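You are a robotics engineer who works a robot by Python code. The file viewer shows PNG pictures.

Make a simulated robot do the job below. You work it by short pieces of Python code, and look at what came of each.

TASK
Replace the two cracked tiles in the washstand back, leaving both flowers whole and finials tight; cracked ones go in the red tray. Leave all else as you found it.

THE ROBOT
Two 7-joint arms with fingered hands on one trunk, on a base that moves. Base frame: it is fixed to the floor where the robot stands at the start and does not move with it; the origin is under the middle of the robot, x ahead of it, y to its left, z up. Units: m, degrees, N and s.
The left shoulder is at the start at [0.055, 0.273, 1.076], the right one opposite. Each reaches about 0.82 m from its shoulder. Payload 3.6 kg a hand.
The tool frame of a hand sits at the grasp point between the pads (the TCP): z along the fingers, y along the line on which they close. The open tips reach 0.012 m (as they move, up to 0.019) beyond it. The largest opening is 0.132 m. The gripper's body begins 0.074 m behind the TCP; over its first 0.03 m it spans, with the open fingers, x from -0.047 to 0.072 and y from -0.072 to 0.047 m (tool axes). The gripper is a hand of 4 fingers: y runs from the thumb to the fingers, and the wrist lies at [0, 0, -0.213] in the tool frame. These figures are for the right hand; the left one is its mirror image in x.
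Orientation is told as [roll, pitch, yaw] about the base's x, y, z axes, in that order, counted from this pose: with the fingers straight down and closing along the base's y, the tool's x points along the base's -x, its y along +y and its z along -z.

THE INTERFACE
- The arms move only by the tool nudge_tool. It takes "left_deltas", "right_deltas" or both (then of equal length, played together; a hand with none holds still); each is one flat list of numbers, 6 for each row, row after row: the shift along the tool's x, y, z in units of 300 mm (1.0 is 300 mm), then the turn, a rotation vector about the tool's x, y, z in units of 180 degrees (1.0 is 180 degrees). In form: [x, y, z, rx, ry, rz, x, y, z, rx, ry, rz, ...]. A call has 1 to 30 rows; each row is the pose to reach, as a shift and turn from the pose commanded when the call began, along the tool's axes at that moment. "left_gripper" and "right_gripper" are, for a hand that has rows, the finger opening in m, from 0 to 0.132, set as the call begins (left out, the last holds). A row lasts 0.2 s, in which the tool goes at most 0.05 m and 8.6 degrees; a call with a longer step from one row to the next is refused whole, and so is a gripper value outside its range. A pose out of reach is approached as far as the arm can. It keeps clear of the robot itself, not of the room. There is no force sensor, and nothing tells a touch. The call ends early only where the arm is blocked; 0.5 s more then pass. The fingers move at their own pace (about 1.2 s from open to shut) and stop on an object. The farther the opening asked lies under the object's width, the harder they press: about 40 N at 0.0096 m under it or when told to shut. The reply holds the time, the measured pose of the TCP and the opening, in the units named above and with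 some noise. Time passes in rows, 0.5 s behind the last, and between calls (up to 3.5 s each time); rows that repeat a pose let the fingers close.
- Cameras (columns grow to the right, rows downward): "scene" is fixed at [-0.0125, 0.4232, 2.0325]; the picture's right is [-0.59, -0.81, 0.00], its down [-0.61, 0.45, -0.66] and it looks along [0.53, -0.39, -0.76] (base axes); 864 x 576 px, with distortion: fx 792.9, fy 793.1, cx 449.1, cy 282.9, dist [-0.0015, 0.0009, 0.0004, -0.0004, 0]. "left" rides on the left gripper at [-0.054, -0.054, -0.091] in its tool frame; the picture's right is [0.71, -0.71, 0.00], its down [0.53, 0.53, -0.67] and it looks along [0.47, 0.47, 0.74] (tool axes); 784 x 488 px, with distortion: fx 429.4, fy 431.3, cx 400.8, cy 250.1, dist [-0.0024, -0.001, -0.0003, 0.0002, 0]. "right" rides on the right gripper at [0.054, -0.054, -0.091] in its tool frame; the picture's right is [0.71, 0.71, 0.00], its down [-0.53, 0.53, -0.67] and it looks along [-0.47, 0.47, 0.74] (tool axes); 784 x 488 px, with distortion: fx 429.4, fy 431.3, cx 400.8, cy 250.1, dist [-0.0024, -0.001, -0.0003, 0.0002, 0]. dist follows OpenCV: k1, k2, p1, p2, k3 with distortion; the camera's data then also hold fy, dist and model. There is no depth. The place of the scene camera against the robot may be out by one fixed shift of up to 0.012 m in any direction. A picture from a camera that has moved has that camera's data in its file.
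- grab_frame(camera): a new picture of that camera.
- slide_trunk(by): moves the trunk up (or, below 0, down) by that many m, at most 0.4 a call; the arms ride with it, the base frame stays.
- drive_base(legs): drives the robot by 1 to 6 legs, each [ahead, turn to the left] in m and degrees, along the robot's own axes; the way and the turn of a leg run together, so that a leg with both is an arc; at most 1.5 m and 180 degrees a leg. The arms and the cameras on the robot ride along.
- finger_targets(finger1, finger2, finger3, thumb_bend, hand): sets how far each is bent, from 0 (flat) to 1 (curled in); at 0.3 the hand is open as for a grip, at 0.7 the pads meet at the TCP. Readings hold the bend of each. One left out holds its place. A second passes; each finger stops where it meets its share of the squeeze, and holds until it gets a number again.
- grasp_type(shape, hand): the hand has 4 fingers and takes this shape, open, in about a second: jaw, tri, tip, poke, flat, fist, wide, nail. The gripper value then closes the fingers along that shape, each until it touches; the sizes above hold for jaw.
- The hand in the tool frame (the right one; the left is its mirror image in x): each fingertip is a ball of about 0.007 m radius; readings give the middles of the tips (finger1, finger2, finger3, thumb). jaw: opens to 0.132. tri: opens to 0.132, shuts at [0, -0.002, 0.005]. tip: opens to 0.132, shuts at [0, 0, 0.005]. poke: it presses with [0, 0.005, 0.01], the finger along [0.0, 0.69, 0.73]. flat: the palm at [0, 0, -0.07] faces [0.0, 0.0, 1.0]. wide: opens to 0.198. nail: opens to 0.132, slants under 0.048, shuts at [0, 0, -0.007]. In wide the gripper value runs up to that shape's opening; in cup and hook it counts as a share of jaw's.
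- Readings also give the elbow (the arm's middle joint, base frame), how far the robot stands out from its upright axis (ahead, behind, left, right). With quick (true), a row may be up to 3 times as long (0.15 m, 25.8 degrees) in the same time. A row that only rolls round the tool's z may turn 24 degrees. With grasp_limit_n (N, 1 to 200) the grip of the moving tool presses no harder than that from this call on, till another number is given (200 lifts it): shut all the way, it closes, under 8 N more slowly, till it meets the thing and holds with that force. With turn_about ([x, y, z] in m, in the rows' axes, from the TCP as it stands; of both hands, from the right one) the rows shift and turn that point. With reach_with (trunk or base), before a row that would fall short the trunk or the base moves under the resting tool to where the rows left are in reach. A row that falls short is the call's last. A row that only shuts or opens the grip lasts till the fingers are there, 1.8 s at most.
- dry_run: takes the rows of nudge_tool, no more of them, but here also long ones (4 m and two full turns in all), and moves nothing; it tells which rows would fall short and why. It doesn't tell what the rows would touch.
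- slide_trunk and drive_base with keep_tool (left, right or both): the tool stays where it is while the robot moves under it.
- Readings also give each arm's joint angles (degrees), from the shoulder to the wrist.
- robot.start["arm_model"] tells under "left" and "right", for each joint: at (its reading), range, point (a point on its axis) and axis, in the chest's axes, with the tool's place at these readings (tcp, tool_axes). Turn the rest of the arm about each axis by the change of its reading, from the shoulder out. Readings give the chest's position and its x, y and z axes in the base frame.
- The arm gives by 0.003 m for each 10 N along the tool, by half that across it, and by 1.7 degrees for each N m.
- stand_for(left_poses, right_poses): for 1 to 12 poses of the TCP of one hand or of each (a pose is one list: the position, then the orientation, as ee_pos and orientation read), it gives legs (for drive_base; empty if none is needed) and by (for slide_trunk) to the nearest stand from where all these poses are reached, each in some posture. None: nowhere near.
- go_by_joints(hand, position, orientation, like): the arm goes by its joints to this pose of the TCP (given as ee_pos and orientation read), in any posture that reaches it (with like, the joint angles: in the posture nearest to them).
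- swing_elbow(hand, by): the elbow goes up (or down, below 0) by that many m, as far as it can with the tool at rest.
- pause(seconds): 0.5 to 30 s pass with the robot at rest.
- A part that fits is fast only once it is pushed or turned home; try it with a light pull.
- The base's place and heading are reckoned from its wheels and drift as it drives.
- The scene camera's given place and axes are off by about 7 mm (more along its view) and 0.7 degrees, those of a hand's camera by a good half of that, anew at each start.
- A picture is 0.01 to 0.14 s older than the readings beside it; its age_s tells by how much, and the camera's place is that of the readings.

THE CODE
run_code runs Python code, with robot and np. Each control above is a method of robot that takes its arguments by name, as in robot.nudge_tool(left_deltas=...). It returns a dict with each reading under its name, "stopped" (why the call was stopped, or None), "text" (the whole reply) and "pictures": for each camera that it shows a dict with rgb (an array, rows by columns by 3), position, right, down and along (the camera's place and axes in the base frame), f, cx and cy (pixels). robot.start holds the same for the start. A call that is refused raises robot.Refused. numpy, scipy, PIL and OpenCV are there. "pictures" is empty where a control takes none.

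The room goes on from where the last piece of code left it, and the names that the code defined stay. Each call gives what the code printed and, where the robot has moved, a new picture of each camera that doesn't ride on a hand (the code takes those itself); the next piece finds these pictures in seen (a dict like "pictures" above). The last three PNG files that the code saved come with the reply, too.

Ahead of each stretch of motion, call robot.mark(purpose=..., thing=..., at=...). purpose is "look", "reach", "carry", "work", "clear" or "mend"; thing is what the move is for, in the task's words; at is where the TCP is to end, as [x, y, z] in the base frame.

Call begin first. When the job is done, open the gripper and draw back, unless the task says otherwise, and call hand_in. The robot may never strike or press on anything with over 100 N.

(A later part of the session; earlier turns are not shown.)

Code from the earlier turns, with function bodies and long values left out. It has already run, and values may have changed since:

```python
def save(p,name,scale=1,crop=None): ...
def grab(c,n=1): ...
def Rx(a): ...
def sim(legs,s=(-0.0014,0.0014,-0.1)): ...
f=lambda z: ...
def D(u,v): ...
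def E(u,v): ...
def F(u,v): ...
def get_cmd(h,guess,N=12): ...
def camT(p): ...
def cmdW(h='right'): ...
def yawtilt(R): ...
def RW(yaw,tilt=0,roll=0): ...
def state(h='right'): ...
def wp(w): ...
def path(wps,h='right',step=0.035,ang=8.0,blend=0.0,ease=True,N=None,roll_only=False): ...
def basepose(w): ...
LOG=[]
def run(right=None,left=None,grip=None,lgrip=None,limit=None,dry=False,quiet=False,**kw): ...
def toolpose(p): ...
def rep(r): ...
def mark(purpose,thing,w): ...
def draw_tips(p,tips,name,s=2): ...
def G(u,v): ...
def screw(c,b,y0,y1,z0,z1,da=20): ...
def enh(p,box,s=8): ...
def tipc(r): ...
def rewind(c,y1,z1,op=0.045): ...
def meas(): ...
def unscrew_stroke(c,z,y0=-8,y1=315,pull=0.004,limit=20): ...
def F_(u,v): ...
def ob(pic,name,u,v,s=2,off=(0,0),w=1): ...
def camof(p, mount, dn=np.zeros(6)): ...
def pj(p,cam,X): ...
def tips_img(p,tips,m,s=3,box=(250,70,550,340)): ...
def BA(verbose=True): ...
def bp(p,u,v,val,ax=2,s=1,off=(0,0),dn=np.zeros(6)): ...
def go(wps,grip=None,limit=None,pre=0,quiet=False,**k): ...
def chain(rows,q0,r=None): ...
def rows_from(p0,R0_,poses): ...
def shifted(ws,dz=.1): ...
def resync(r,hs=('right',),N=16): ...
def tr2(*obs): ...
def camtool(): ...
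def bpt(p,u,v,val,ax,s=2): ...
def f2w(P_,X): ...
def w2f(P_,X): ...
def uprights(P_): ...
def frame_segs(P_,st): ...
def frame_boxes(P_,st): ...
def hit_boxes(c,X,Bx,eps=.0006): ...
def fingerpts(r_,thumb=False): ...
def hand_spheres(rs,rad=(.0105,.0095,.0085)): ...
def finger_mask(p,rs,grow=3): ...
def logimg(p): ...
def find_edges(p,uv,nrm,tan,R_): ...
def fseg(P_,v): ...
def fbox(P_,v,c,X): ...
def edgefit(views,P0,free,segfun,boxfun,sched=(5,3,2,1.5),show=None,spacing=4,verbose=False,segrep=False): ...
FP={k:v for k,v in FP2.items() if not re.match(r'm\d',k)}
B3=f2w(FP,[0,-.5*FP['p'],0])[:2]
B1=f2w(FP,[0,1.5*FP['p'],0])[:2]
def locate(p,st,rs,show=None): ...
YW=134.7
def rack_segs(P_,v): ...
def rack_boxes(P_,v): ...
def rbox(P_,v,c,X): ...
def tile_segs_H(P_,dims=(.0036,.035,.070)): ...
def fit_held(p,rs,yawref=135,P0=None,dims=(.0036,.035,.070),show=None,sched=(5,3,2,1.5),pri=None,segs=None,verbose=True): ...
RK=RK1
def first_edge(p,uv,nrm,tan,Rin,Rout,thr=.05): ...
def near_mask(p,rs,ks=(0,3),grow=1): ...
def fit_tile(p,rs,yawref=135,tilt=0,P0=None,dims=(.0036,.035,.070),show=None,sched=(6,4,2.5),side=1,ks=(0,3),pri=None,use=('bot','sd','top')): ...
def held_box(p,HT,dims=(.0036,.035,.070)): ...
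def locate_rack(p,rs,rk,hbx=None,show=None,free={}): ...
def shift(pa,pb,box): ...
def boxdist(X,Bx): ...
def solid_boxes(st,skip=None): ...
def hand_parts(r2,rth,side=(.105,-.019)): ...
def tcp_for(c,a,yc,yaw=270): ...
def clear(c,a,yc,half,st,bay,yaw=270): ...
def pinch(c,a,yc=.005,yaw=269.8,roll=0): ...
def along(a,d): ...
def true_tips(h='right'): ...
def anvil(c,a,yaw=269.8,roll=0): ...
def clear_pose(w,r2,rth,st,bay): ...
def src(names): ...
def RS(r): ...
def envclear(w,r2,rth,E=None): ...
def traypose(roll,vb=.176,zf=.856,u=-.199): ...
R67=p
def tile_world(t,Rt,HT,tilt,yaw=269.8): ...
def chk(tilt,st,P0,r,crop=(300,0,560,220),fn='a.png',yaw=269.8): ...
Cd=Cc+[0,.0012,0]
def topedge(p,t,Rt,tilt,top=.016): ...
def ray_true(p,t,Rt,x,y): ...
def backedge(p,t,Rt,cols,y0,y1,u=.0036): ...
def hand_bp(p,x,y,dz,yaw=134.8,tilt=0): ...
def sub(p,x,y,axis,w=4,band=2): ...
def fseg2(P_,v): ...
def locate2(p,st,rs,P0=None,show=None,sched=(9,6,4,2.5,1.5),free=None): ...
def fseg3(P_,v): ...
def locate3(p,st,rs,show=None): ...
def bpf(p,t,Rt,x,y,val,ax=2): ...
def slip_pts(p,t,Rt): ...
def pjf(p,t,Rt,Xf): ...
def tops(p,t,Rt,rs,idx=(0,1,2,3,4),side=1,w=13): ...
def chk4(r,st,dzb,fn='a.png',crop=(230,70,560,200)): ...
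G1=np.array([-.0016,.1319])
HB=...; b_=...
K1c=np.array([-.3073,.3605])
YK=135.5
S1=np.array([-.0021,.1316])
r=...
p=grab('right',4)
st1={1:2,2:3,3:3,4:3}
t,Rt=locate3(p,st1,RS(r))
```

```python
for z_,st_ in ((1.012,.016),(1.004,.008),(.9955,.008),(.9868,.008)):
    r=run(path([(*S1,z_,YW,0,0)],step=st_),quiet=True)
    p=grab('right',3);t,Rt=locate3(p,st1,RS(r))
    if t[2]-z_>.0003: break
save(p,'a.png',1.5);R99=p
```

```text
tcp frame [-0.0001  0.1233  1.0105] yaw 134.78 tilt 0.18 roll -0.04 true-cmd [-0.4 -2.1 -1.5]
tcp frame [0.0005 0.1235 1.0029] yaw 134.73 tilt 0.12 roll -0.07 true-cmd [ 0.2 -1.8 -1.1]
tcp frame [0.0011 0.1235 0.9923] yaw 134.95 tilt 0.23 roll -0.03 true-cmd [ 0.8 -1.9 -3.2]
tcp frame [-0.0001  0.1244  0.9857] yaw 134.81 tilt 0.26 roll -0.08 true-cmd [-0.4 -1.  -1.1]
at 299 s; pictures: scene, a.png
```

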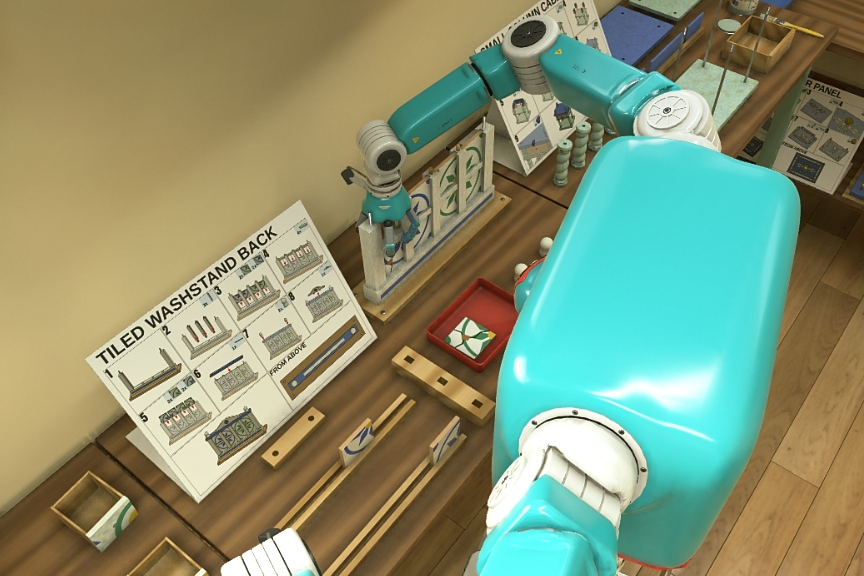

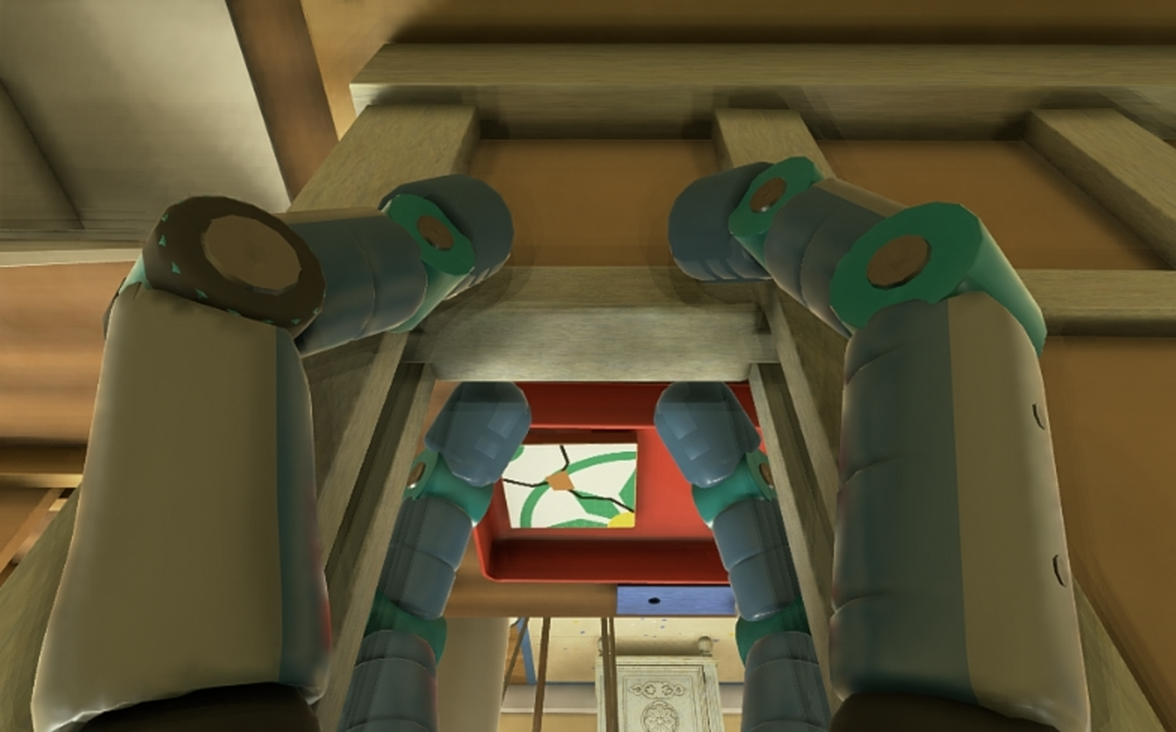

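```python
print([bp(R67,*q_,.881,s=1.5).round(4) for q_ in ((405,348),(565,436),(680,500))])
r=run([state()],grip=0,limit=20)
p=grab('right',3);R100=p
mark('work','slip of bay 1',(*S1,1.10))
r=go([(*S1,1.005,YW,0,0)],step=.007)
p=grab('right',3);save(p,'a.png',1.5);R101=p;t,Rt=locate3(p,{1:1,2:3,3:3,4:3},RS(r))
print([round(float(sub(p,x,y,0)[1]-sub(R100,x,y,0)[1]),2) for x,y in ((302,254),(394,178),(390,254),(480,253))])
```

```text
[array([-0.3026,  0.2626,  0.881 ]), array([-0.2282,  0.2624,  0.881 ]), array([-0.1545,  0.2618,  0.881 ])]
t=301.0 cmd [ -0.0021   0.1316   0.9868 134.7     -0.       0.    ] 
   err mm [-0.41 -0.42 -0.43] deg [-0.07  0.24 -0.16] open 0.0232 q [68.1, 53.1, -86.2, 85.5, -95.6, 66.6, 17.2]
   tips [[0.0156, 0.0005, 0.0037], [-0.0005, 0.0202, 0.0043], [-0.0189, 0.0003, 0.0053], [-0.0006, -0.0157, 0.0046]] [0.65, 0.62, 0.63, 0.64]
t=302.3 cmd [ -0.0021   0.1316   1.005  134.7     -0.       0.    ] 
   err mm [-0.8  -0.52 -0.61] deg [-0.16  0.08  0.01] open 0.0229 q [69.6, 54.5, -85.5, 87.5, -94.6, 68.3, 17.9]
   tips [[0.0156, 0.0005, 0.0037], [-0.0005, 0.0202, 0.0043], [-0.0189, 0.0003, 0.0053], [-0.0006, -0.0157, 0.0046]] [0.65, 0.62, 0.63, 0.64]
tcp frame [0.0001 0.1244 1.004 ] yaw 134.60 tilt 0.10 roll 0.02 true-cmd [-0.1 -1.  -1. ]
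[1.16, -2.66, 0.01, -4.15]
at 302 s; pictures: scene, a.png
```

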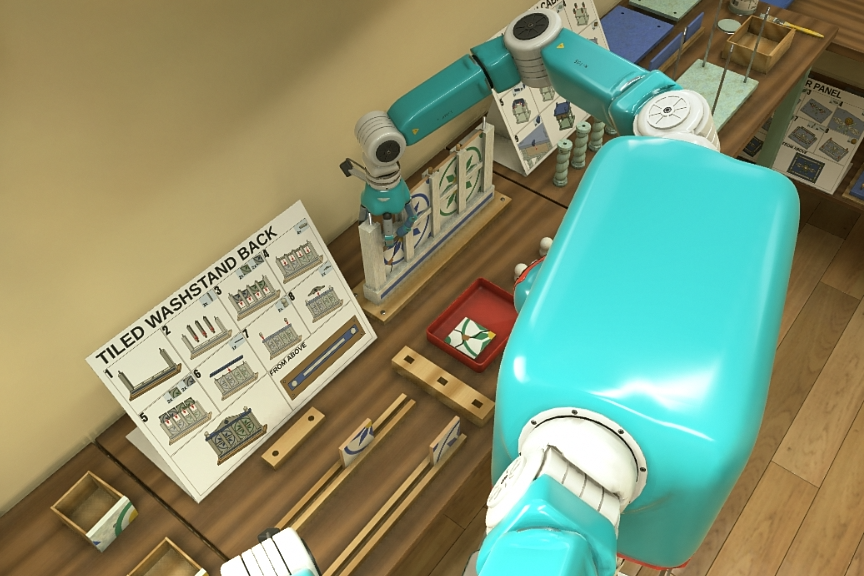

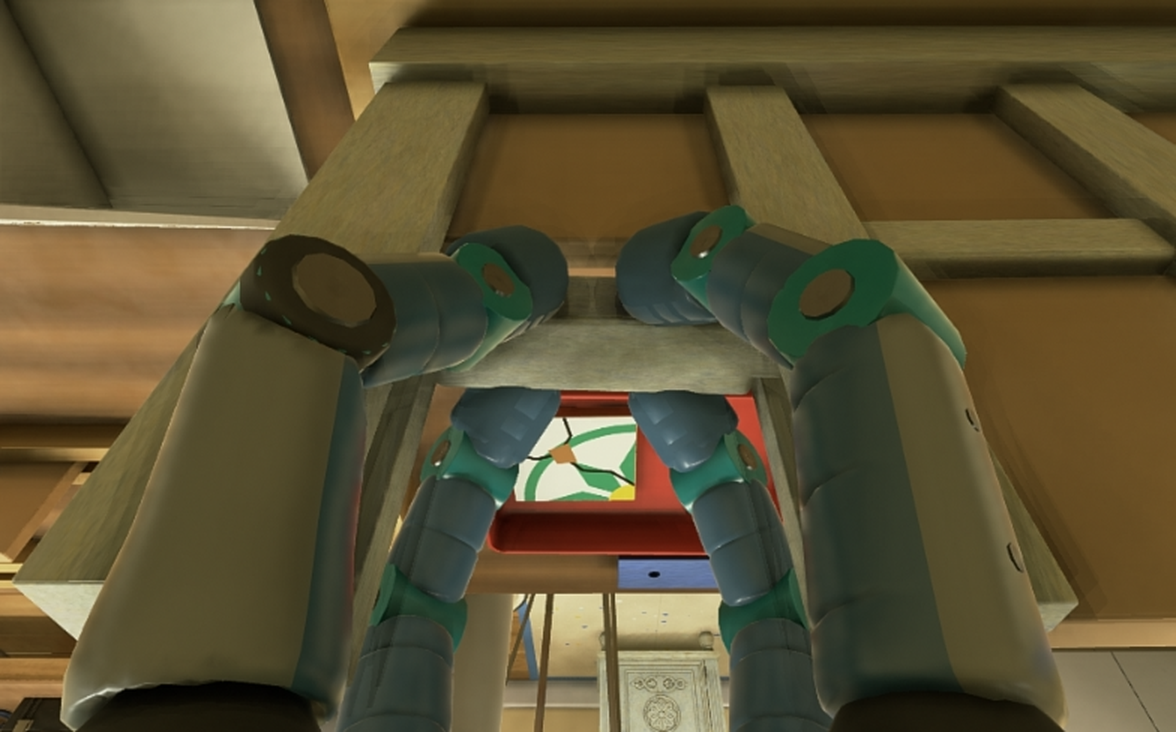

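```python
KS=np.array([-.19,.263])
mark('carry','slip of bay 1',(*KS,.896))
r=go([(S1[0]+.0012,S1[1],1.03,YW,0,0),(S1[0]+.0012,S1[1],1.078,YW,0,0)],step=.014,quiet=True)
p=grab('right',3);save(p,'b.png',1.2);R102=p;print(r['right_fingertips'],r['right_opening'])
assert r['right_opening']>.018
r=go([(S1[0]+.0012,S1[1],1.115,YW,0,0),(-.14,.19,1.10,YW,0,0),(*KS,.98,YW,0,0),(*KS,.905,YW,0,0),(*KS,.8958,YW,0,0)],blend=[.02,.05,.04,0],step=.028)
p=grab('right',3);save(p,'a.png',1.5);R103=p
```

```text
[[0.0156, 0.0005, 0.0037], [-0.0005, 0.0202, 0.0043], [-0.0189, 0.0003, 0.0053], [-0.0006, -0.0157, 0.0046]] 0.0227
t=307.9 cmd [ -0.19     0.263    0.8958 134.7     -0.       0.    ] 
   err mm [-2.19 -1.13 -1.73] deg [ 0.06  0.17 -0.11] open 0.0227 q [62.8, 31.4, -96.0, 100.4, -118.4, 65.9, 59.3]
   tips [[0.0156, 0.0005, 0.0037], [-0.0005, 0.0202, 0.0043], [-0.0189, 0.0003, 0.0053], [-0.0006, -0.0157, 0.0046]] [0.65, 0.62, 0.63, 0.64]
at 308 s; pictures: scene, b.png, a.png
```

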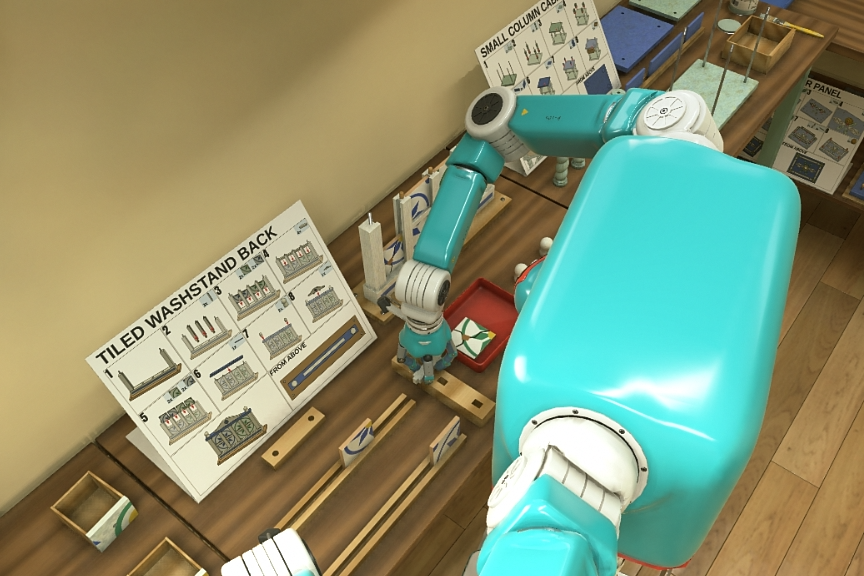

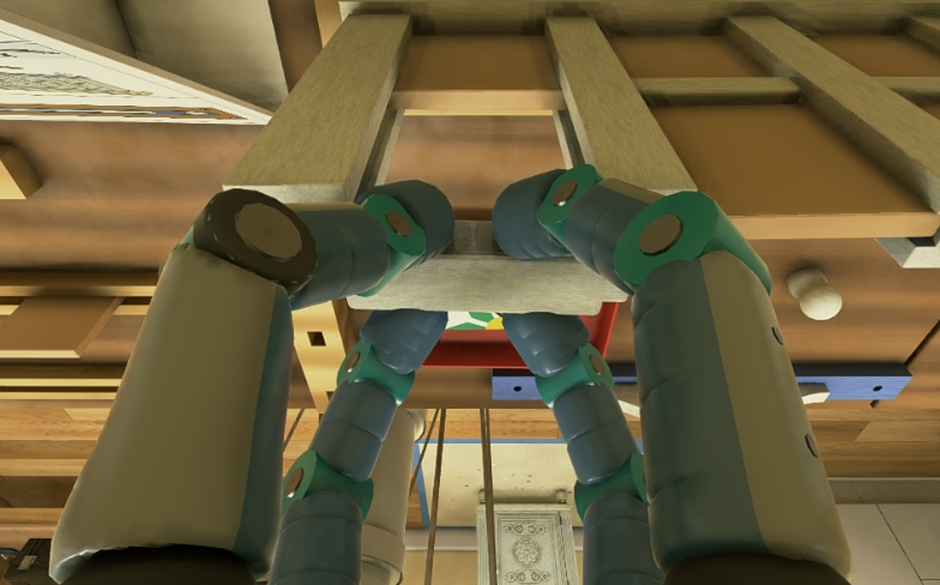

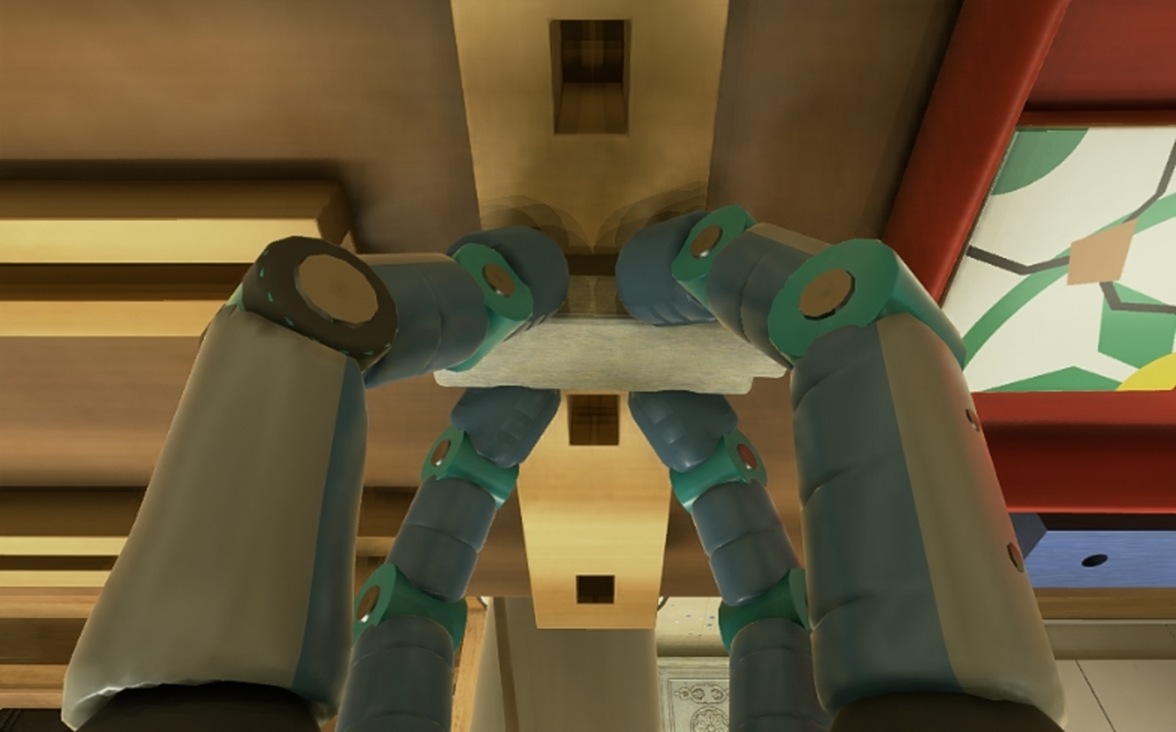

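```python
for z_ in (.878,.88,.882):
    print(z_,[bp(R103,*q_,z_,s=1.5)[:2].round(4) for q_ in ((591,75),(594,419),(595,589))],[bp(R67,*q_,z_,s=1.5)[:2].round(4) for q_ in ((680,500),(565,436),(405,348))])
r=run([wp((*KS,.8940,YW,0,0))]*2)
print(meas())
```

```text
0.878 [array([-0.1511,  0.2617]), array([-0.2263,  0.2621]), array([-0.3012,  0.2626])] [array([-0.1505,  0.2591]), array([-0.2255,  0.2597]), array([-0.3013,  0.2599])]
0.88 [array([-0.1505,  0.2617]), array([-0.2242,  0.262 ]), array([-0.2977,  0.2625])] [array([-0.1532,  0.2609]), array([-0.2273,  0.2615]), array([-0.3022,  0.2617])]
0.882 [array([-0.1499,  0.2617]), array([-0.2222,  0.262 ]), array([-0.2942,  0.2625])] [array([-0.1559,  0.2627]), array([-0.2291,  0.2633]), array([-0.303 ,  0.2636])]
t=308.8 cmd [ -0.19    0.263   0.894 134.7    -0.      0.   ] 
   err mm [-1.81 -0.27  1.23] deg [ 0.04  0.13 -0.1 ] open 0.0227 q [62.7, 31.3, -96.0, 100.0, -118.5, 65.8, 59.1]
   tips [[0.0156, 0.0005, 0.0037], [-0.0005, 0.0202, 0.0043], [-0.0189, 0.0003, 0.0053], [-0.0006, -0.0157, 0.0046]] [0.65, 0.63, 0.63, 0.64]
[-0.1918  0.2627  0.8952]
at 309 s; pictures: scene
```

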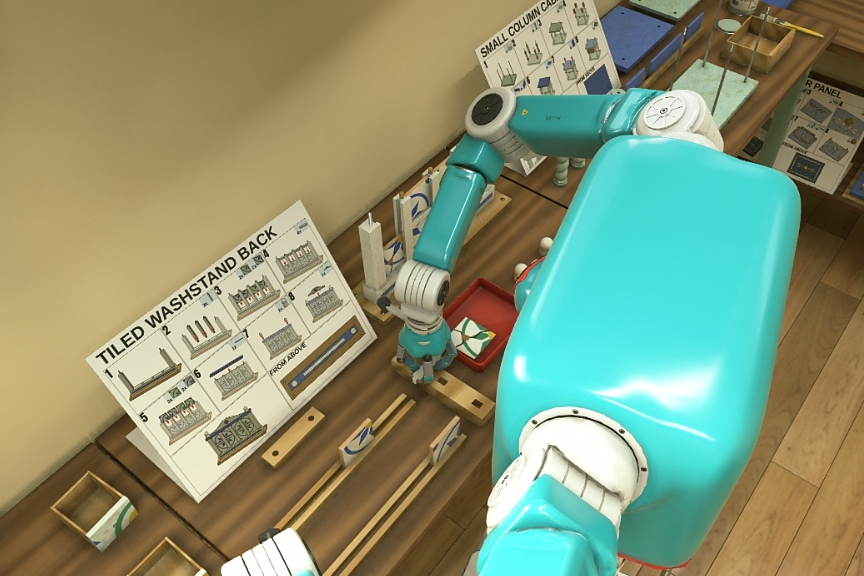

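```python
mark('clear','slip of bay 1',(*KS,.96))
r=run([state()+[0,0,.0008,0,0,0]],grip=.046,quiet=True)
p=grab('right',3);save(p,'a.png',1.2);R104=p
r=go([(KS[0]+.005,KS[1]-.01,.965,YW+8,0,0)],step=.025)
Cb=Cd+np.array([B1[0]-B3[0],B1[1]-B3[1]+.0005,0]);print(Cb)
for a in (38,36):
    wg=anvil(Cb,a);wa=anvil(Cb+along(a,.03),a)
    rows=path([(-.15,.19,1.03,215,12,0),anvil(Cb+along(a,.04)+[-.045,0,.0],a-4),wa,wg],blend=[.05,.03,0],step=.025)
    run(rows,dry=True);print(chain(rows,LOG[-1]['right_joint angles']).round(0)[::3],chain(rows,LOG[-1]['right_joint angles']).round(1)[-1])
    print(clear_pose(wg+np.array([0,0,-.001,0,0,0]),.031,.0063,{1:1,2:3,3:3,4:3},1))
```

```text
t=311.7 cmd [ -0.185   0.253   0.965 142.7    -0.      0.   ] 
   err mm [-2.77 -0.74 -0.73] deg [-0.08  0.22  0.16] open 0.048 q [69.2, 37.9, -93.2, 110.8, -112.6, 70.0, 53.4]
   tips [[0.0297, 0.0004, 0.0051], [0.0003, 0.0297, 0.0047], [-0.0297, -0.0003, 0.0051], [0.0004, -0.0297, 0.0053]] [0.56, 0.56, 0.56, 0.55]
[-0.0119  0.132   0.9554]
21 every row is in reach
[[  70.   39.  -94.  111. -112.   70.   49.    0.]
 [  74.   43.  -97.  117. -114.   68.   30.    0.]
 [  79.   47. -101.  121. -117.   67.   10.    0.]
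 [  83.   50. -106.  125. -123.   65.   -9.    0.]
 [  86.   52. -114.  126. -133.   64.  -25.    0.]
 [  87.   51. -122.  125. -147.   64.  -38.    0.]
 [  86.   49. -126.  115. -155.   61.  -45.    0.]] [  83.    46.5 -126.3  108.  -156.2   56.8  -45.9    0.1]
{'back': 20.8, 'thumb': 22.1, 'side': 2.8, 'sidetip': 2.8, 'palm_cyl': 10.9, 'palm_box': 3.5, 'cam': 77.5}
21 every row is in reach
[[  70.   39.  -94.  111. -112.   70.   49.    0.]
 [  74.   43.  -97.  117. -114.   68.   30.    0.]
 [  79.   47. -101.  121. -117.   67.   10.    0.]
 [  83.   50. -106.  125. -122.   65.   -9.    0.]
 [  86.   52. -113.  126. -131.   63.  -26.    0.]
 [  87.   52. -121.  124. -144.   62.  -40.    0.]
 [  86.   50. -126.  115. -153.   58.  -48.    0.]] [  83.3   47.2 -125.6  107.5 -153.5   54.8  -48.5    0.1]
{'back': 20.8, 'thumb': 22.1, 'side': 2.1, 'sidetip': 2.1, 'palm_cyl': 8.3, 'palm_box': 0.5, 'cam': 75.9}
at 312 s; pictures: scene, a.png
```

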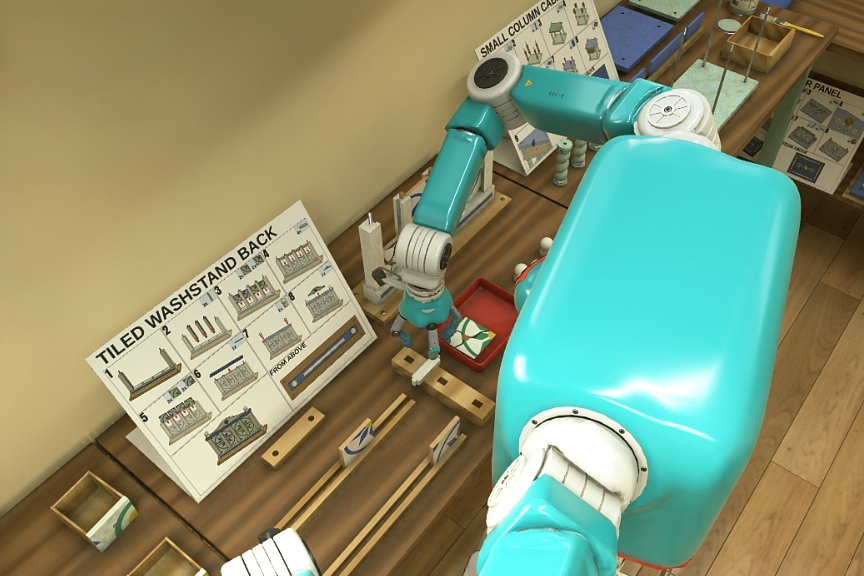

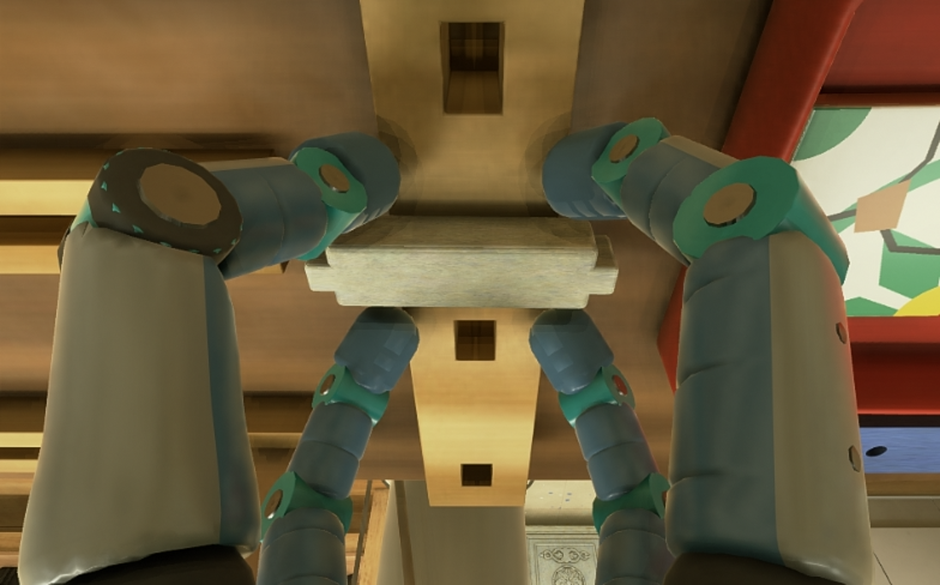

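```python
BOARD=[([-.06+(z_-.851)*.568-.003,.238,z_],[.12,.62,z_+.012]) for z_ in np.arange(.851,1.12,.012)]
OTHER=[([-.263,.026,.85],[-.135,.197,.879]),([-.325,.244,.85],[-.13,.28,.881]),([-.203,.225,.85],[-.18,.30,.895]),([-.311,.32,.85],[-.301,.397,.924]),([-.201,.41,.85],[-.191,.484,.924]),([-.212,.316,.85],[-.18,.66,.867]),([-.322,.316,.85],[-.29,.66,.867])]
def fullclear(w,r2,rth,st,bay):
    a=clear_pose(w,r2,rth,st,bay);b=envclear(w,r2,rth,BOARD+OTHER);ka=min(a,key=a.get);kb=min(b,key=b.get);return (ka,a[ka],kb,b[kb])
st1={1:1,2:3,3:3,4:3}
wg=anvil(Cb,38);wa=anvil(Cb+along(38,.014),38)
rows=path([(-.15,.19,1.02,215,12,0),anvil(Cb+along(38,.04)+[-.04,0,0],35),anvil(Cb+along(38,.035),38),wa],blend=[.05,.02,.008],step=.025)
for w in rows: print(w.round(3),fullclear(w,.031,.0063,st1,1))
```

```text
[ -0.183   0.25    0.968 146.623   0.651   0.   ] ('side', 74.7, 'back', 60.3)
[ -0.179   0.243   0.974 154.468   1.953   0.   ] ('side', 64.6, 'thumb', 66.6)
[ -0.176   0.236   0.98  162.314   3.255   0.   ] ('side', 57.1, 'thumb', 72.8)
[ -0.172   0.229   0.986 170.16    4.558   0.   ] ('side', 52.7, 'side', 77.3)
[ -0.168   0.222   0.992 178.005   5.86    0.   ] ('side', 51.4, 'side', 75.5)
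[ -0.164   0.215   0.997 185.839   7.231   0.   ] ('side', 52.9, 'side', 75.5)
[ -0.159   0.208   1.002 193.64    8.774   0.   ] ('side', 56.1, 'side', 76.9)
[ -0.154   0.201   1.006 201.405  10.492   0.   ] ('side', 60.4, 'side', 79.6)
[ -0.148   0.194   1.009 209.127  12.394   0.   ] ('side', 65.2, 'side', 83.0)
[ -0.141   0.187   1.01  216.792  14.513   0.   ] ('side', 69.8, 'side', 86.1)
[ -0.134   0.179   1.011 224.391  16.857   0.   ] ('side', 73.9, 'side', 88.9)
[ -0.126   0.172   1.01  231.919  19.42    0.   ] ('back', 75.0, 'side', 90.9)
[ -0.116   0.164   1.008 239.345  22.264   0.   ] ('back', 64.8, 'side', 91.4)
[ -0.106   0.156   1.004 246.695  25.303   0.   ] ('back', 55.2, 'side', 90.9)
[ -0.096   0.149   1.    254.028  28.38    0.   ] ('back', 46.7, 'side', 89.1)
[ -0.086   0.141   0.997 261.352  31.48    0.   ] ('back', 39.4, 'side', 86.3)
[ -0.069   0.133   0.992 268.34   34.954   0.   ] ('back', 29.3, 'side', 75.9)
[ -0.044   0.132   0.99  269.8    37.149   0.   ] ('back', 21.9, 'side', 54.6)
[ -0.024   0.132   0.978 269.8    38.      0.   ] ('side', 15.8, 'side', 31.1)
[ -0.019   0.132   0.972 269.8    38.      0.   ] ('side', 11.4, 'side', 24.2)
at 312 s; pictures: none, as the robot has not moved
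```

```python
mark('reach','cracked blue tile',wg)
r=robot.finger_targets(finger1=0,finger2=.55,finger3=0,thumb_bend=.715,hand='right');LOG.append(r)
r=run(rows,limit=30)
p=grab('right',3);save(p,'a.png',1.5);R105=p
t,Rt=locate(p,st1,RS(r))
for k_ in (1,3): print(k_,w2f(FP,t+Rt@np.array(r['right_fingertips'][k_])))
```

```text
t=317.4 cmd [ -0.0189   0.1319   0.972  269.8     38.       0.    ] 
   err mm [-1.26 -1.06 -1.14] deg [-0.07 -0.07 -0.05] open 0.0826 q [83.6, 48.7, -124.7, 112.1, -155.7, 59.7, -47.1]
   tips [[0.0958, 0.0003, -0.0097], [0.0, 0.0326, 0.0048], [-0.0985, 0.0, -0.0117], [0.0004, -0.0061, 0.0041]] [0.06, 0.55, 0.0, 0.7]
true tcp [-0.0199  0.1307  0.9706] frame [-0.0176  0.1245  0.9706] yaw -90.16 tilt 37.82 roll -0.07 true-cmd mm [-1.01 -1.19 -1.44]
1 [0.0111 0.1245 0.9868]
3 [-0.0199  0.1249  0.9636]
at 317 s; pictures: scene, a.png
```

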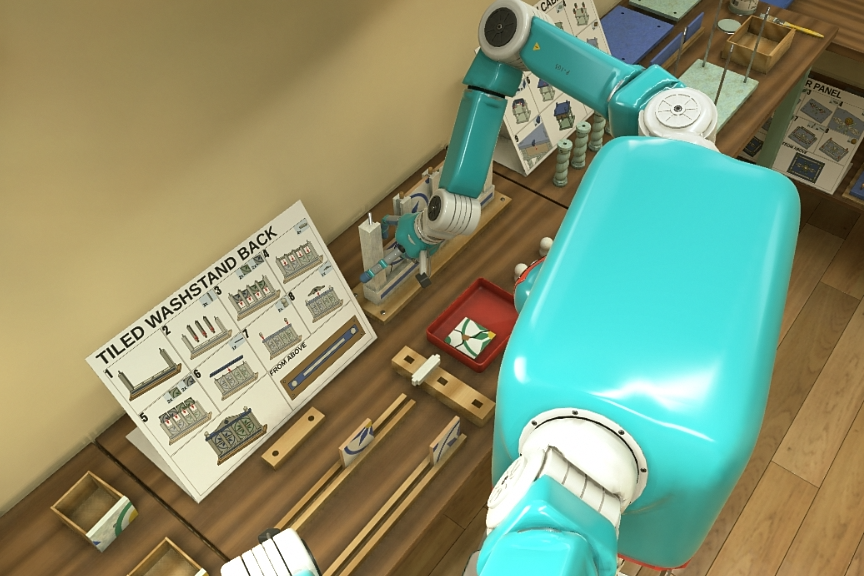

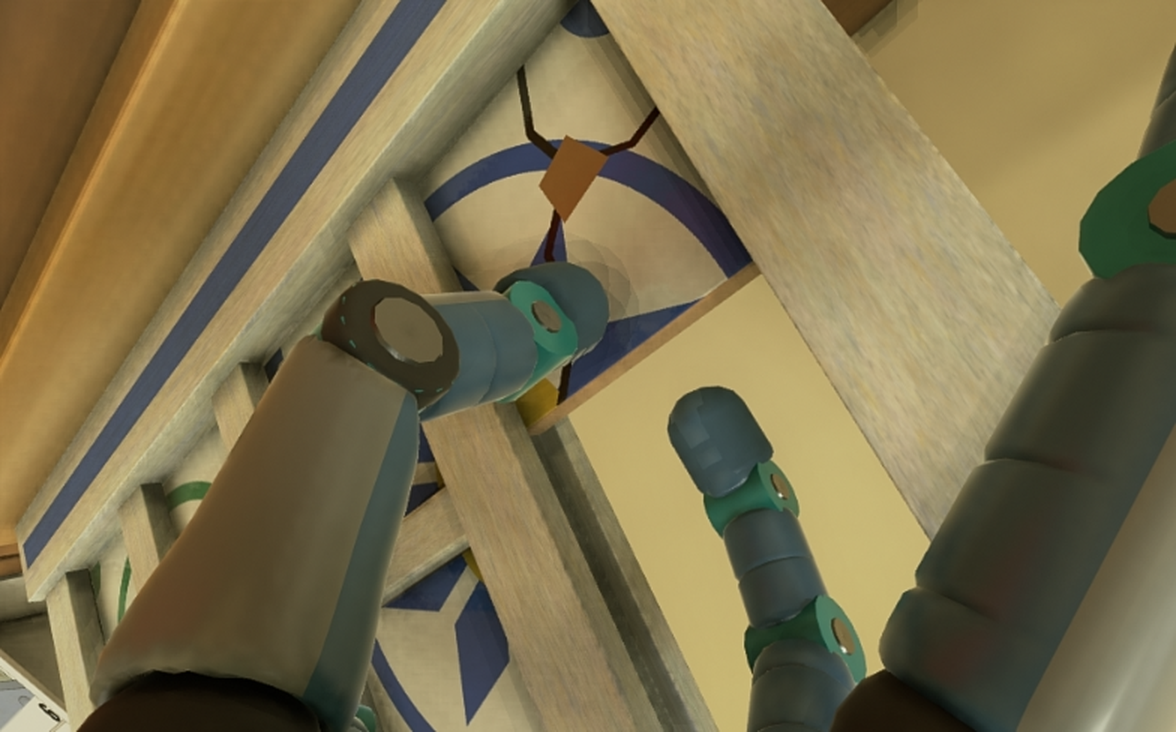

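```python
Cb=Cb+[.0006,0,0];wg=anvil(Cb,38)
r=run(path([wg],step=.004))
r=robot.finger_targets(finger2=0.70,hand='right');LOG.append(r);print(r['right_fingertips'],r['right_bend'])
p=grab('right',3);save(p,'a.png',1.5);R106=p
t,Rt=locate(p,st1,RS(r))
for k_ in (1,3): print(k_,w2f(FP,t+Rt@np.array(r['right_fingertips'][k_])))
print(backedge(p,t,Rt,[385,395,405],270,310).tolist(),backedge(p,t,Rt,[478,488,498],198,236).tolist())
```

```text
t=318.7 cmd [ -0.0097   0.1319   0.961  269.8     38.       0.    ] 
   err mm [-0.94 -2.37 -1.75] deg [ 0.05 -0.11 -0.  ] open 0.0826 q [82.2, 47.7, -124.6, 108.8, -156.0, 57.8, -47.6]
   tips [[0.0958, 0.0003, -0.0097], [0.0, 0.0326, 0.0048], [-0.0985, 0.0, -0.0117], [0.0004, -0.0061, 0.0041]] [0.06, 0.55, 0.0, 0.7]
[[0.0958, 0.0003, -0.0097], [0.0004, 0.0138, 0.0076], [-0.0985, 0.0, -0.0117], [0.0004, -0.0066, 0.0043]] [0.06, 0.65, 0.0, 0.69]
true tcp [-0.0098  0.1308  0.9603] frame [-0.0075  0.1246  0.9603] yaw -90.24 tilt 37.94 roll -0.04 true-cmd mm [-0.14 -1.1  -0.67]
1 [0.0081 0.125  0.9628]
3 [-0.01    0.125   0.9529]
[[0.1054, 0.9704], [0.1097, 0.9704], [0.1138, 0.9705]] [[0.1407, 0.9706], [0.1439, 0.9706], [0.1471, 0.9706]]
at 320 s; pictures: scene, a.png
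```

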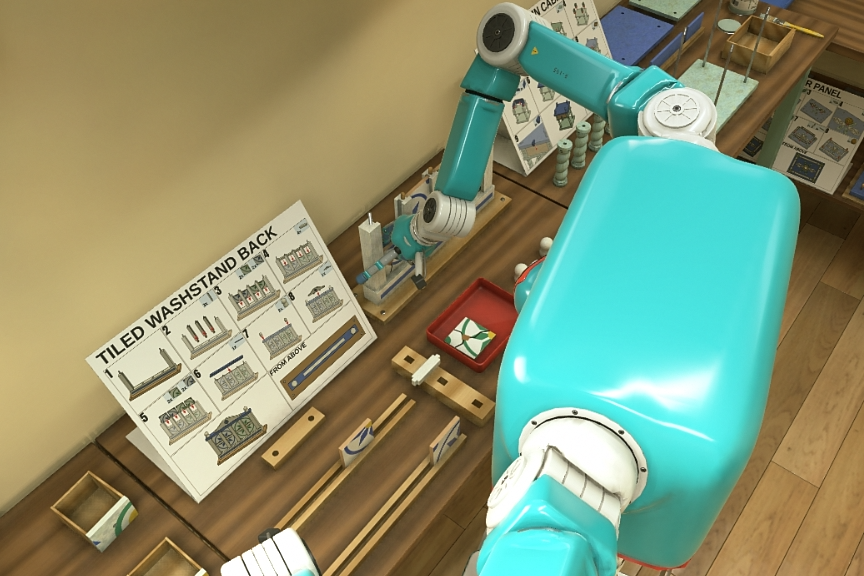

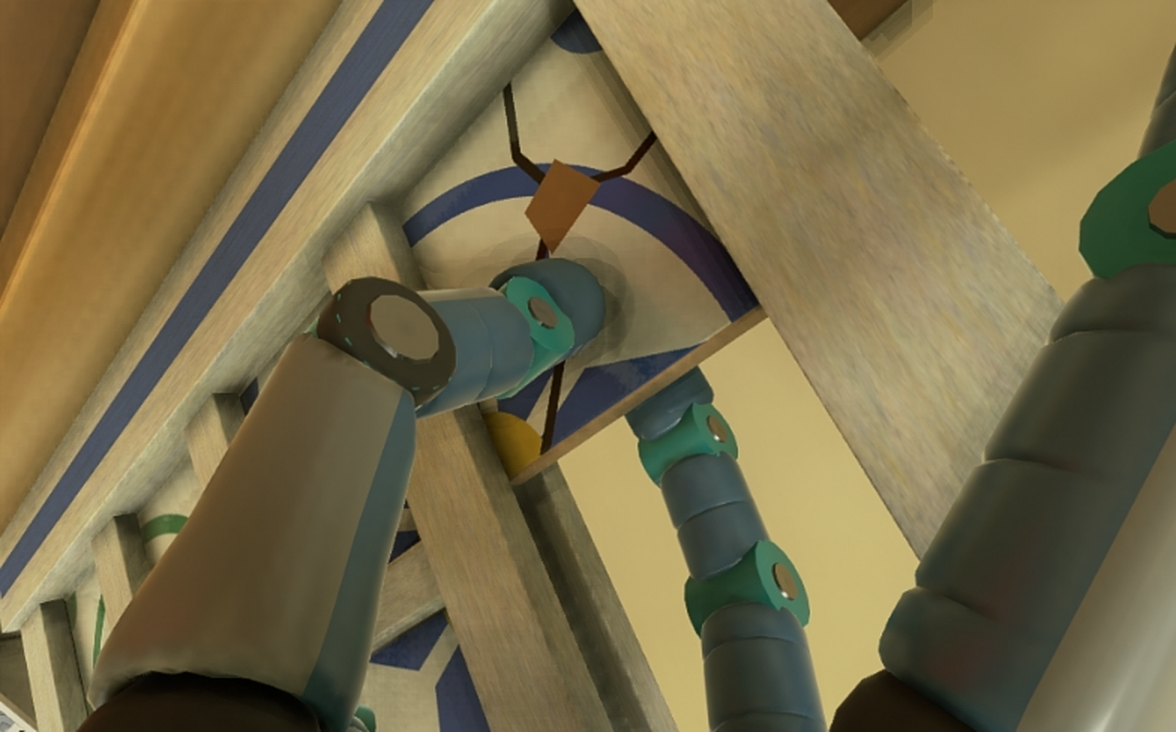

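```python
r=robot.finger_targets(finger1=0,finger3=0,hand='right');LOG.append(r);print(r['right_fingertips'],r['right_bend'])
print(true_tips().round(4))
for r_ in LOG:
    if r_.get('right_shape')=='fingers' and r_['time_s']<197.5: print(r_['time_s'],r_['right_fingertips'][0],r_['right_fingertips'][2],r_['right_bend'])
```

```text
[[0.0958, 0.0003, -0.0097], [0.0004, 0.0138, 0.0076], [-0.0985, 0.0, -0.0117], [-0.0001, -0.005, 0.0051]] [0.06, 0.65, 0.0, 0.7]
[[ 0.096  -0.0002 -0.0101]
 [ 0.0001  0.0129  0.0078]
 [-0.0981 -0.0003 -0.0122]
 [-0.0002 -0.0053  0.0051]]
177.3 [0.1029, -0.0002, -0.017] [-0.1041, 0.0, -0.0184] [0.0, 0.26, 0.0, 0.3]
179.2 [0.1043, 0.0004, -0.0168] [-0.1041, 0.0, -0.0184] [0.0, 0.5, 0.0, 0.61]
180.7 [0.1041, -0.0004, -0.0186] [-0.1041, 0.0, -0.0184] [0.0, 0.54, 0.0, 0.61]
181.2 [0.1041, -0.0004, -0.0186] [-0.1041, 0.0, -0.0184] [0.0, 0.54, 0.0, 0.61]
182.5 [0.1041, -0.0004, -0.0186] [-0.1041, 0.0, -0.0184] [0.0, 0.56, 0.0, 0.69]
183.5 [0.1041, -0.0004, -0.0186] [-0.1041, 0.0, -0.0184] [0.0, 0.59, 0.0, 0.69]
185.2 [0.1035, 0.0003, -0.0178] [-0.1041, -0.0003, -0.0173] [0.0, 0.58, 0.0, 0.63]
185.7 [0.1035, 0.0003, -0.0178] [-0.1041, -0.0003, -0.0173] [0.0, 0.6, 0.0, 0.63]
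186.4 [0.1035, 0.0003, -0.0178] [-0.1041, -0.0003, -0.0173] [0.0, 0.6, 0.0, 0.63]
187.3 [0.1035, 0.0003, -0.0178] [-0.1041, -0.0003, -0.0173] [0.0, 0.62, 0.0, 0.65]
188.3 [0.1035, 0.0003, -0.0178] [-0.1041, -0.0003, -0.0173] [0.0, 0.61, 0.0, 0.69]
189.6 [0.1035, 0.0003, -0.0178] [-0.1041, -0.0003, -0.0173] [0.0, 0.61, 0.0, 0.69]
191.3 [0.1035, 0.0003, -0.0178] [-0.1041, -0.0003, -0.0173] [0.0, 0.66, 0.0, 0.67]
192.8 [0.1035, 0.0003, -0.0178] [-0.1041, -0.0003, -0.0173] [0.0, 0.69, 0.0, 0.68]
194.1 [0.1035, 0.0003, -0.0178] [-0.1041, -0.0003, -0.0173] [0.0, 0.61, 0.0, 0.7]
196.2 [0.1035, 0.0003, -0.0178] [-0.1041, -0.0003, -0.0173] [0.0, 0.55, 0.0, 0.7]
197.2 [0.1035, 0.0003, -0.0178] [-0.1041, -0.0003, -0.0173] [0.0, 0.55, 0.0, 0.7]
at 321 s; pictures: scene
```

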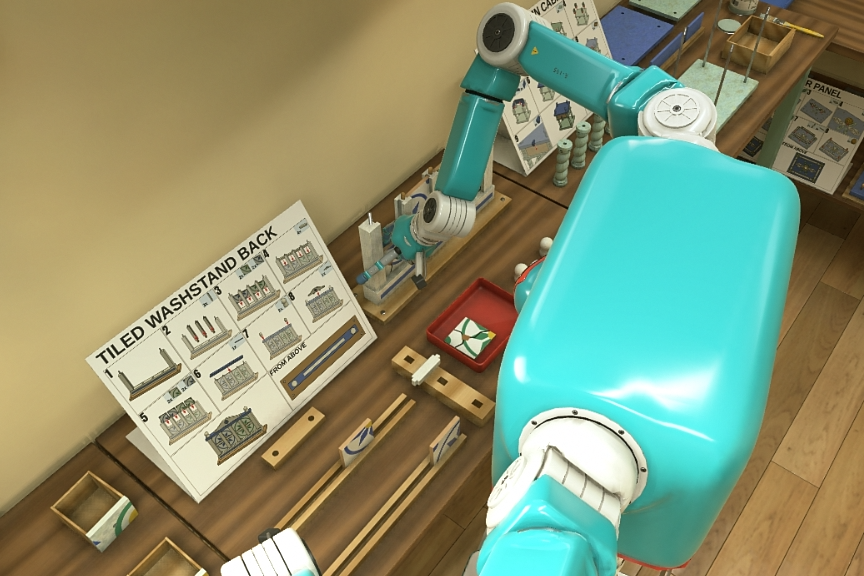

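```python
def sideclear(w,st,bay,TL=(.096,-.0101),TR=(.0981,-.0122)):
    Rh=RW(*w[3:6]);tt=w2f(FP,w[:3]);Bx=solid_boxes(st,bay);o=[]
    for sg,sd in((1,TL),(-1,TR)):
        q_=np.linspace(0,1,30);ln=np.c_[sg*(.033+(sd[0]-.033)*q_),0*q_,-.076+(sd[1]+.076)*q_];rad=.009-.002*q_
        o.append(round(1e3*float((boxdist(tt+ln@Rh.T,Bx)-rad).min()),1))
    return o
for yw in (269.8,267.5,266):
    print(yw,[(dz,sideclear(anvil(Cb+[0,0,dz-.001],a,yaw=yw),st1,1)) for dz,a in [(0,38),(.01,38),(.025,36),(.04,31),(.055,26),(.07,24),(.085,22),(.10,20),(.115,16),(.125,12),(.14,8)]])
```

```text
269.8 [(0, [13.0, 0.1]), (0.01, [13.0, -0.8]), (0.025, [11.9, 3.9]), (0.04, [8.9, 2.6]), (0.055, [5.5, 1.2]), (0.07, [7.9, 0.7]), (0.085, [16.9, 0.1]), (0.1, [23.7, 9.6]), (0.115, [31.7, 22.5]), (0.125, [37.9, 29.1]), (0.14, [48.0, 41.1])]
267.5 [(0, [11.1, 4.0]), (0.01, [11.1, 2.3]), (0.025, [9.9, 4.3]), (0.04, [6.8, 6.0]), (0.055, [3.3, 4.8]), (0.07, [7.1, 4.3]), (0.085, [17.1, 3.8]), (0.1, [22.8, 10.3]), (0.115, [31.2, 22.7]), (0.125, [37.7, 29.0]), (0.14, [47.9, 41.0])]
266 [(0, [9.8, 6.6]), (0.01, [9.8, 4.3]), (0.025, [8.6, 5.2]), (0.04, [5.4, 8.2]), (0.055, [1.9, 7.1]), (0.07, [6.9, 6.6]), (0.085, [16.1, 6.2]), (0.1, [22.2, 11.2]), (0.115, [31.0, 23.2]), (0.125, [37.6, 29.3]), (0.14, [48.0, 41.1])]
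at 321 s; pictures: none, as the robot has not moved
```

```python
mark('work','cracked blue tile',anvil(Cb+[0,0,.17],8))
wps=[anvil(Cb+[0,0,dz],a,yaw=yw) for dz,a,yw in [(.002,38,267.5),(.01,38,267.5),(.025,36,267.5),(.04,31,267.5),(.055,26,267.5)]]
r=go(wps,step=.008,ang=3)
p=grab('right',3);save(p,'b.png',1.2);R107=p
assert r['right_fingertips'][1][1]-r['right_fingertips'][3][1]>.015
wps=[anvil(Cb+[0,0,dz],a,yaw=yw) for dz,a,yw in [(.07,24,267.5),(.085,22,267.5),(.10,19,268),(.125,12,269.8),(.14,8,269.8)]]
r=go(wps,step=.012,ang=3)
p=grab('right',3);save(p,'a.png',1.5);R108=p
t,Rt=locate(p,{1:0,2:3,3:3,4:3},RS(r))
HT,b_=fit_tile(p,RS(r),yawref=269.8,tilt=8,P0=dict(tu=0.0035,tv=0,top=.011,ru=0,rv=.03,rz=0),side=-1,ks=(1,3),sched=(9,6,4,2.5))
print(tile_world(t,Rt,HT,8).round(4))
```

```text
t=323.2 cmd [ -0.0086   0.1318   1.0156 267.5     26.       0.    ] 
   err mm [ 0.08 -1.4  -1.93] deg [-0.07 -0.05 -0.02] open 0.083 q [94.5, 52.9, -126.1, 110.3, -130.5, 45.8, -62.9]
   tips [[0.0958, 0.0003, -0.0097], [-0.0004, 0.0112, 0.0071], [-0.0985, 0.0, -0.0117], [0.0, -0.0072, 0.0054]] [0.06, 0.66, 0.0, 0.7]
t=325.4 cmd [ -0.0071   0.1319   1.0995 269.8      8.       0.    ] 
   err mm [-0.03 -0.22 -0.68] deg [-0.2   0.04  0.2 ] open 0.0827 q [102.4, 59.1, -119.3, 102.1, -82.8, 50.7, -108.1]
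   tips [[0.0958, 0.0003, -0.0097], [0.0003, 0.0109, 0.0068], [-0.0985, 0.0, -0.0117], [0.0002, -0.0051, 0.0038]] [0.06, 0.66, 0.0, 0.71]
true tcp [-0.0074  0.1314  1.0971] frame [-0.005   0.1252  1.0971] yaw -90.39 tilt 8.01 roll 0.16 true-cmd mm [-0.28 -0.5  -2.38]
held: tu,tv,top mm [ 4.28 -0.22  6.8 ] rot deg [-2.53  0.3  -2.51] bottom [  3.89  -3.   -68.14] {'top1': (30, -0.88, 0.88), 'top-1': (33, 0.69, 0.69), 'bot-1': (38, -0.1, 0.24), 'sd-11': (29, -0.04, 0.12), 'sd-1-1': (7, 0.28, 0.28)}
[[-0.0022  0.0903  1.1003]
 [ 0.0009  0.1602  1.0975]
 [-0.0027  0.0875  1.0304]
 [ 0.0004  0.1574  1.0275]]
at 325 s; pictures: scene, b.png, a.png
```

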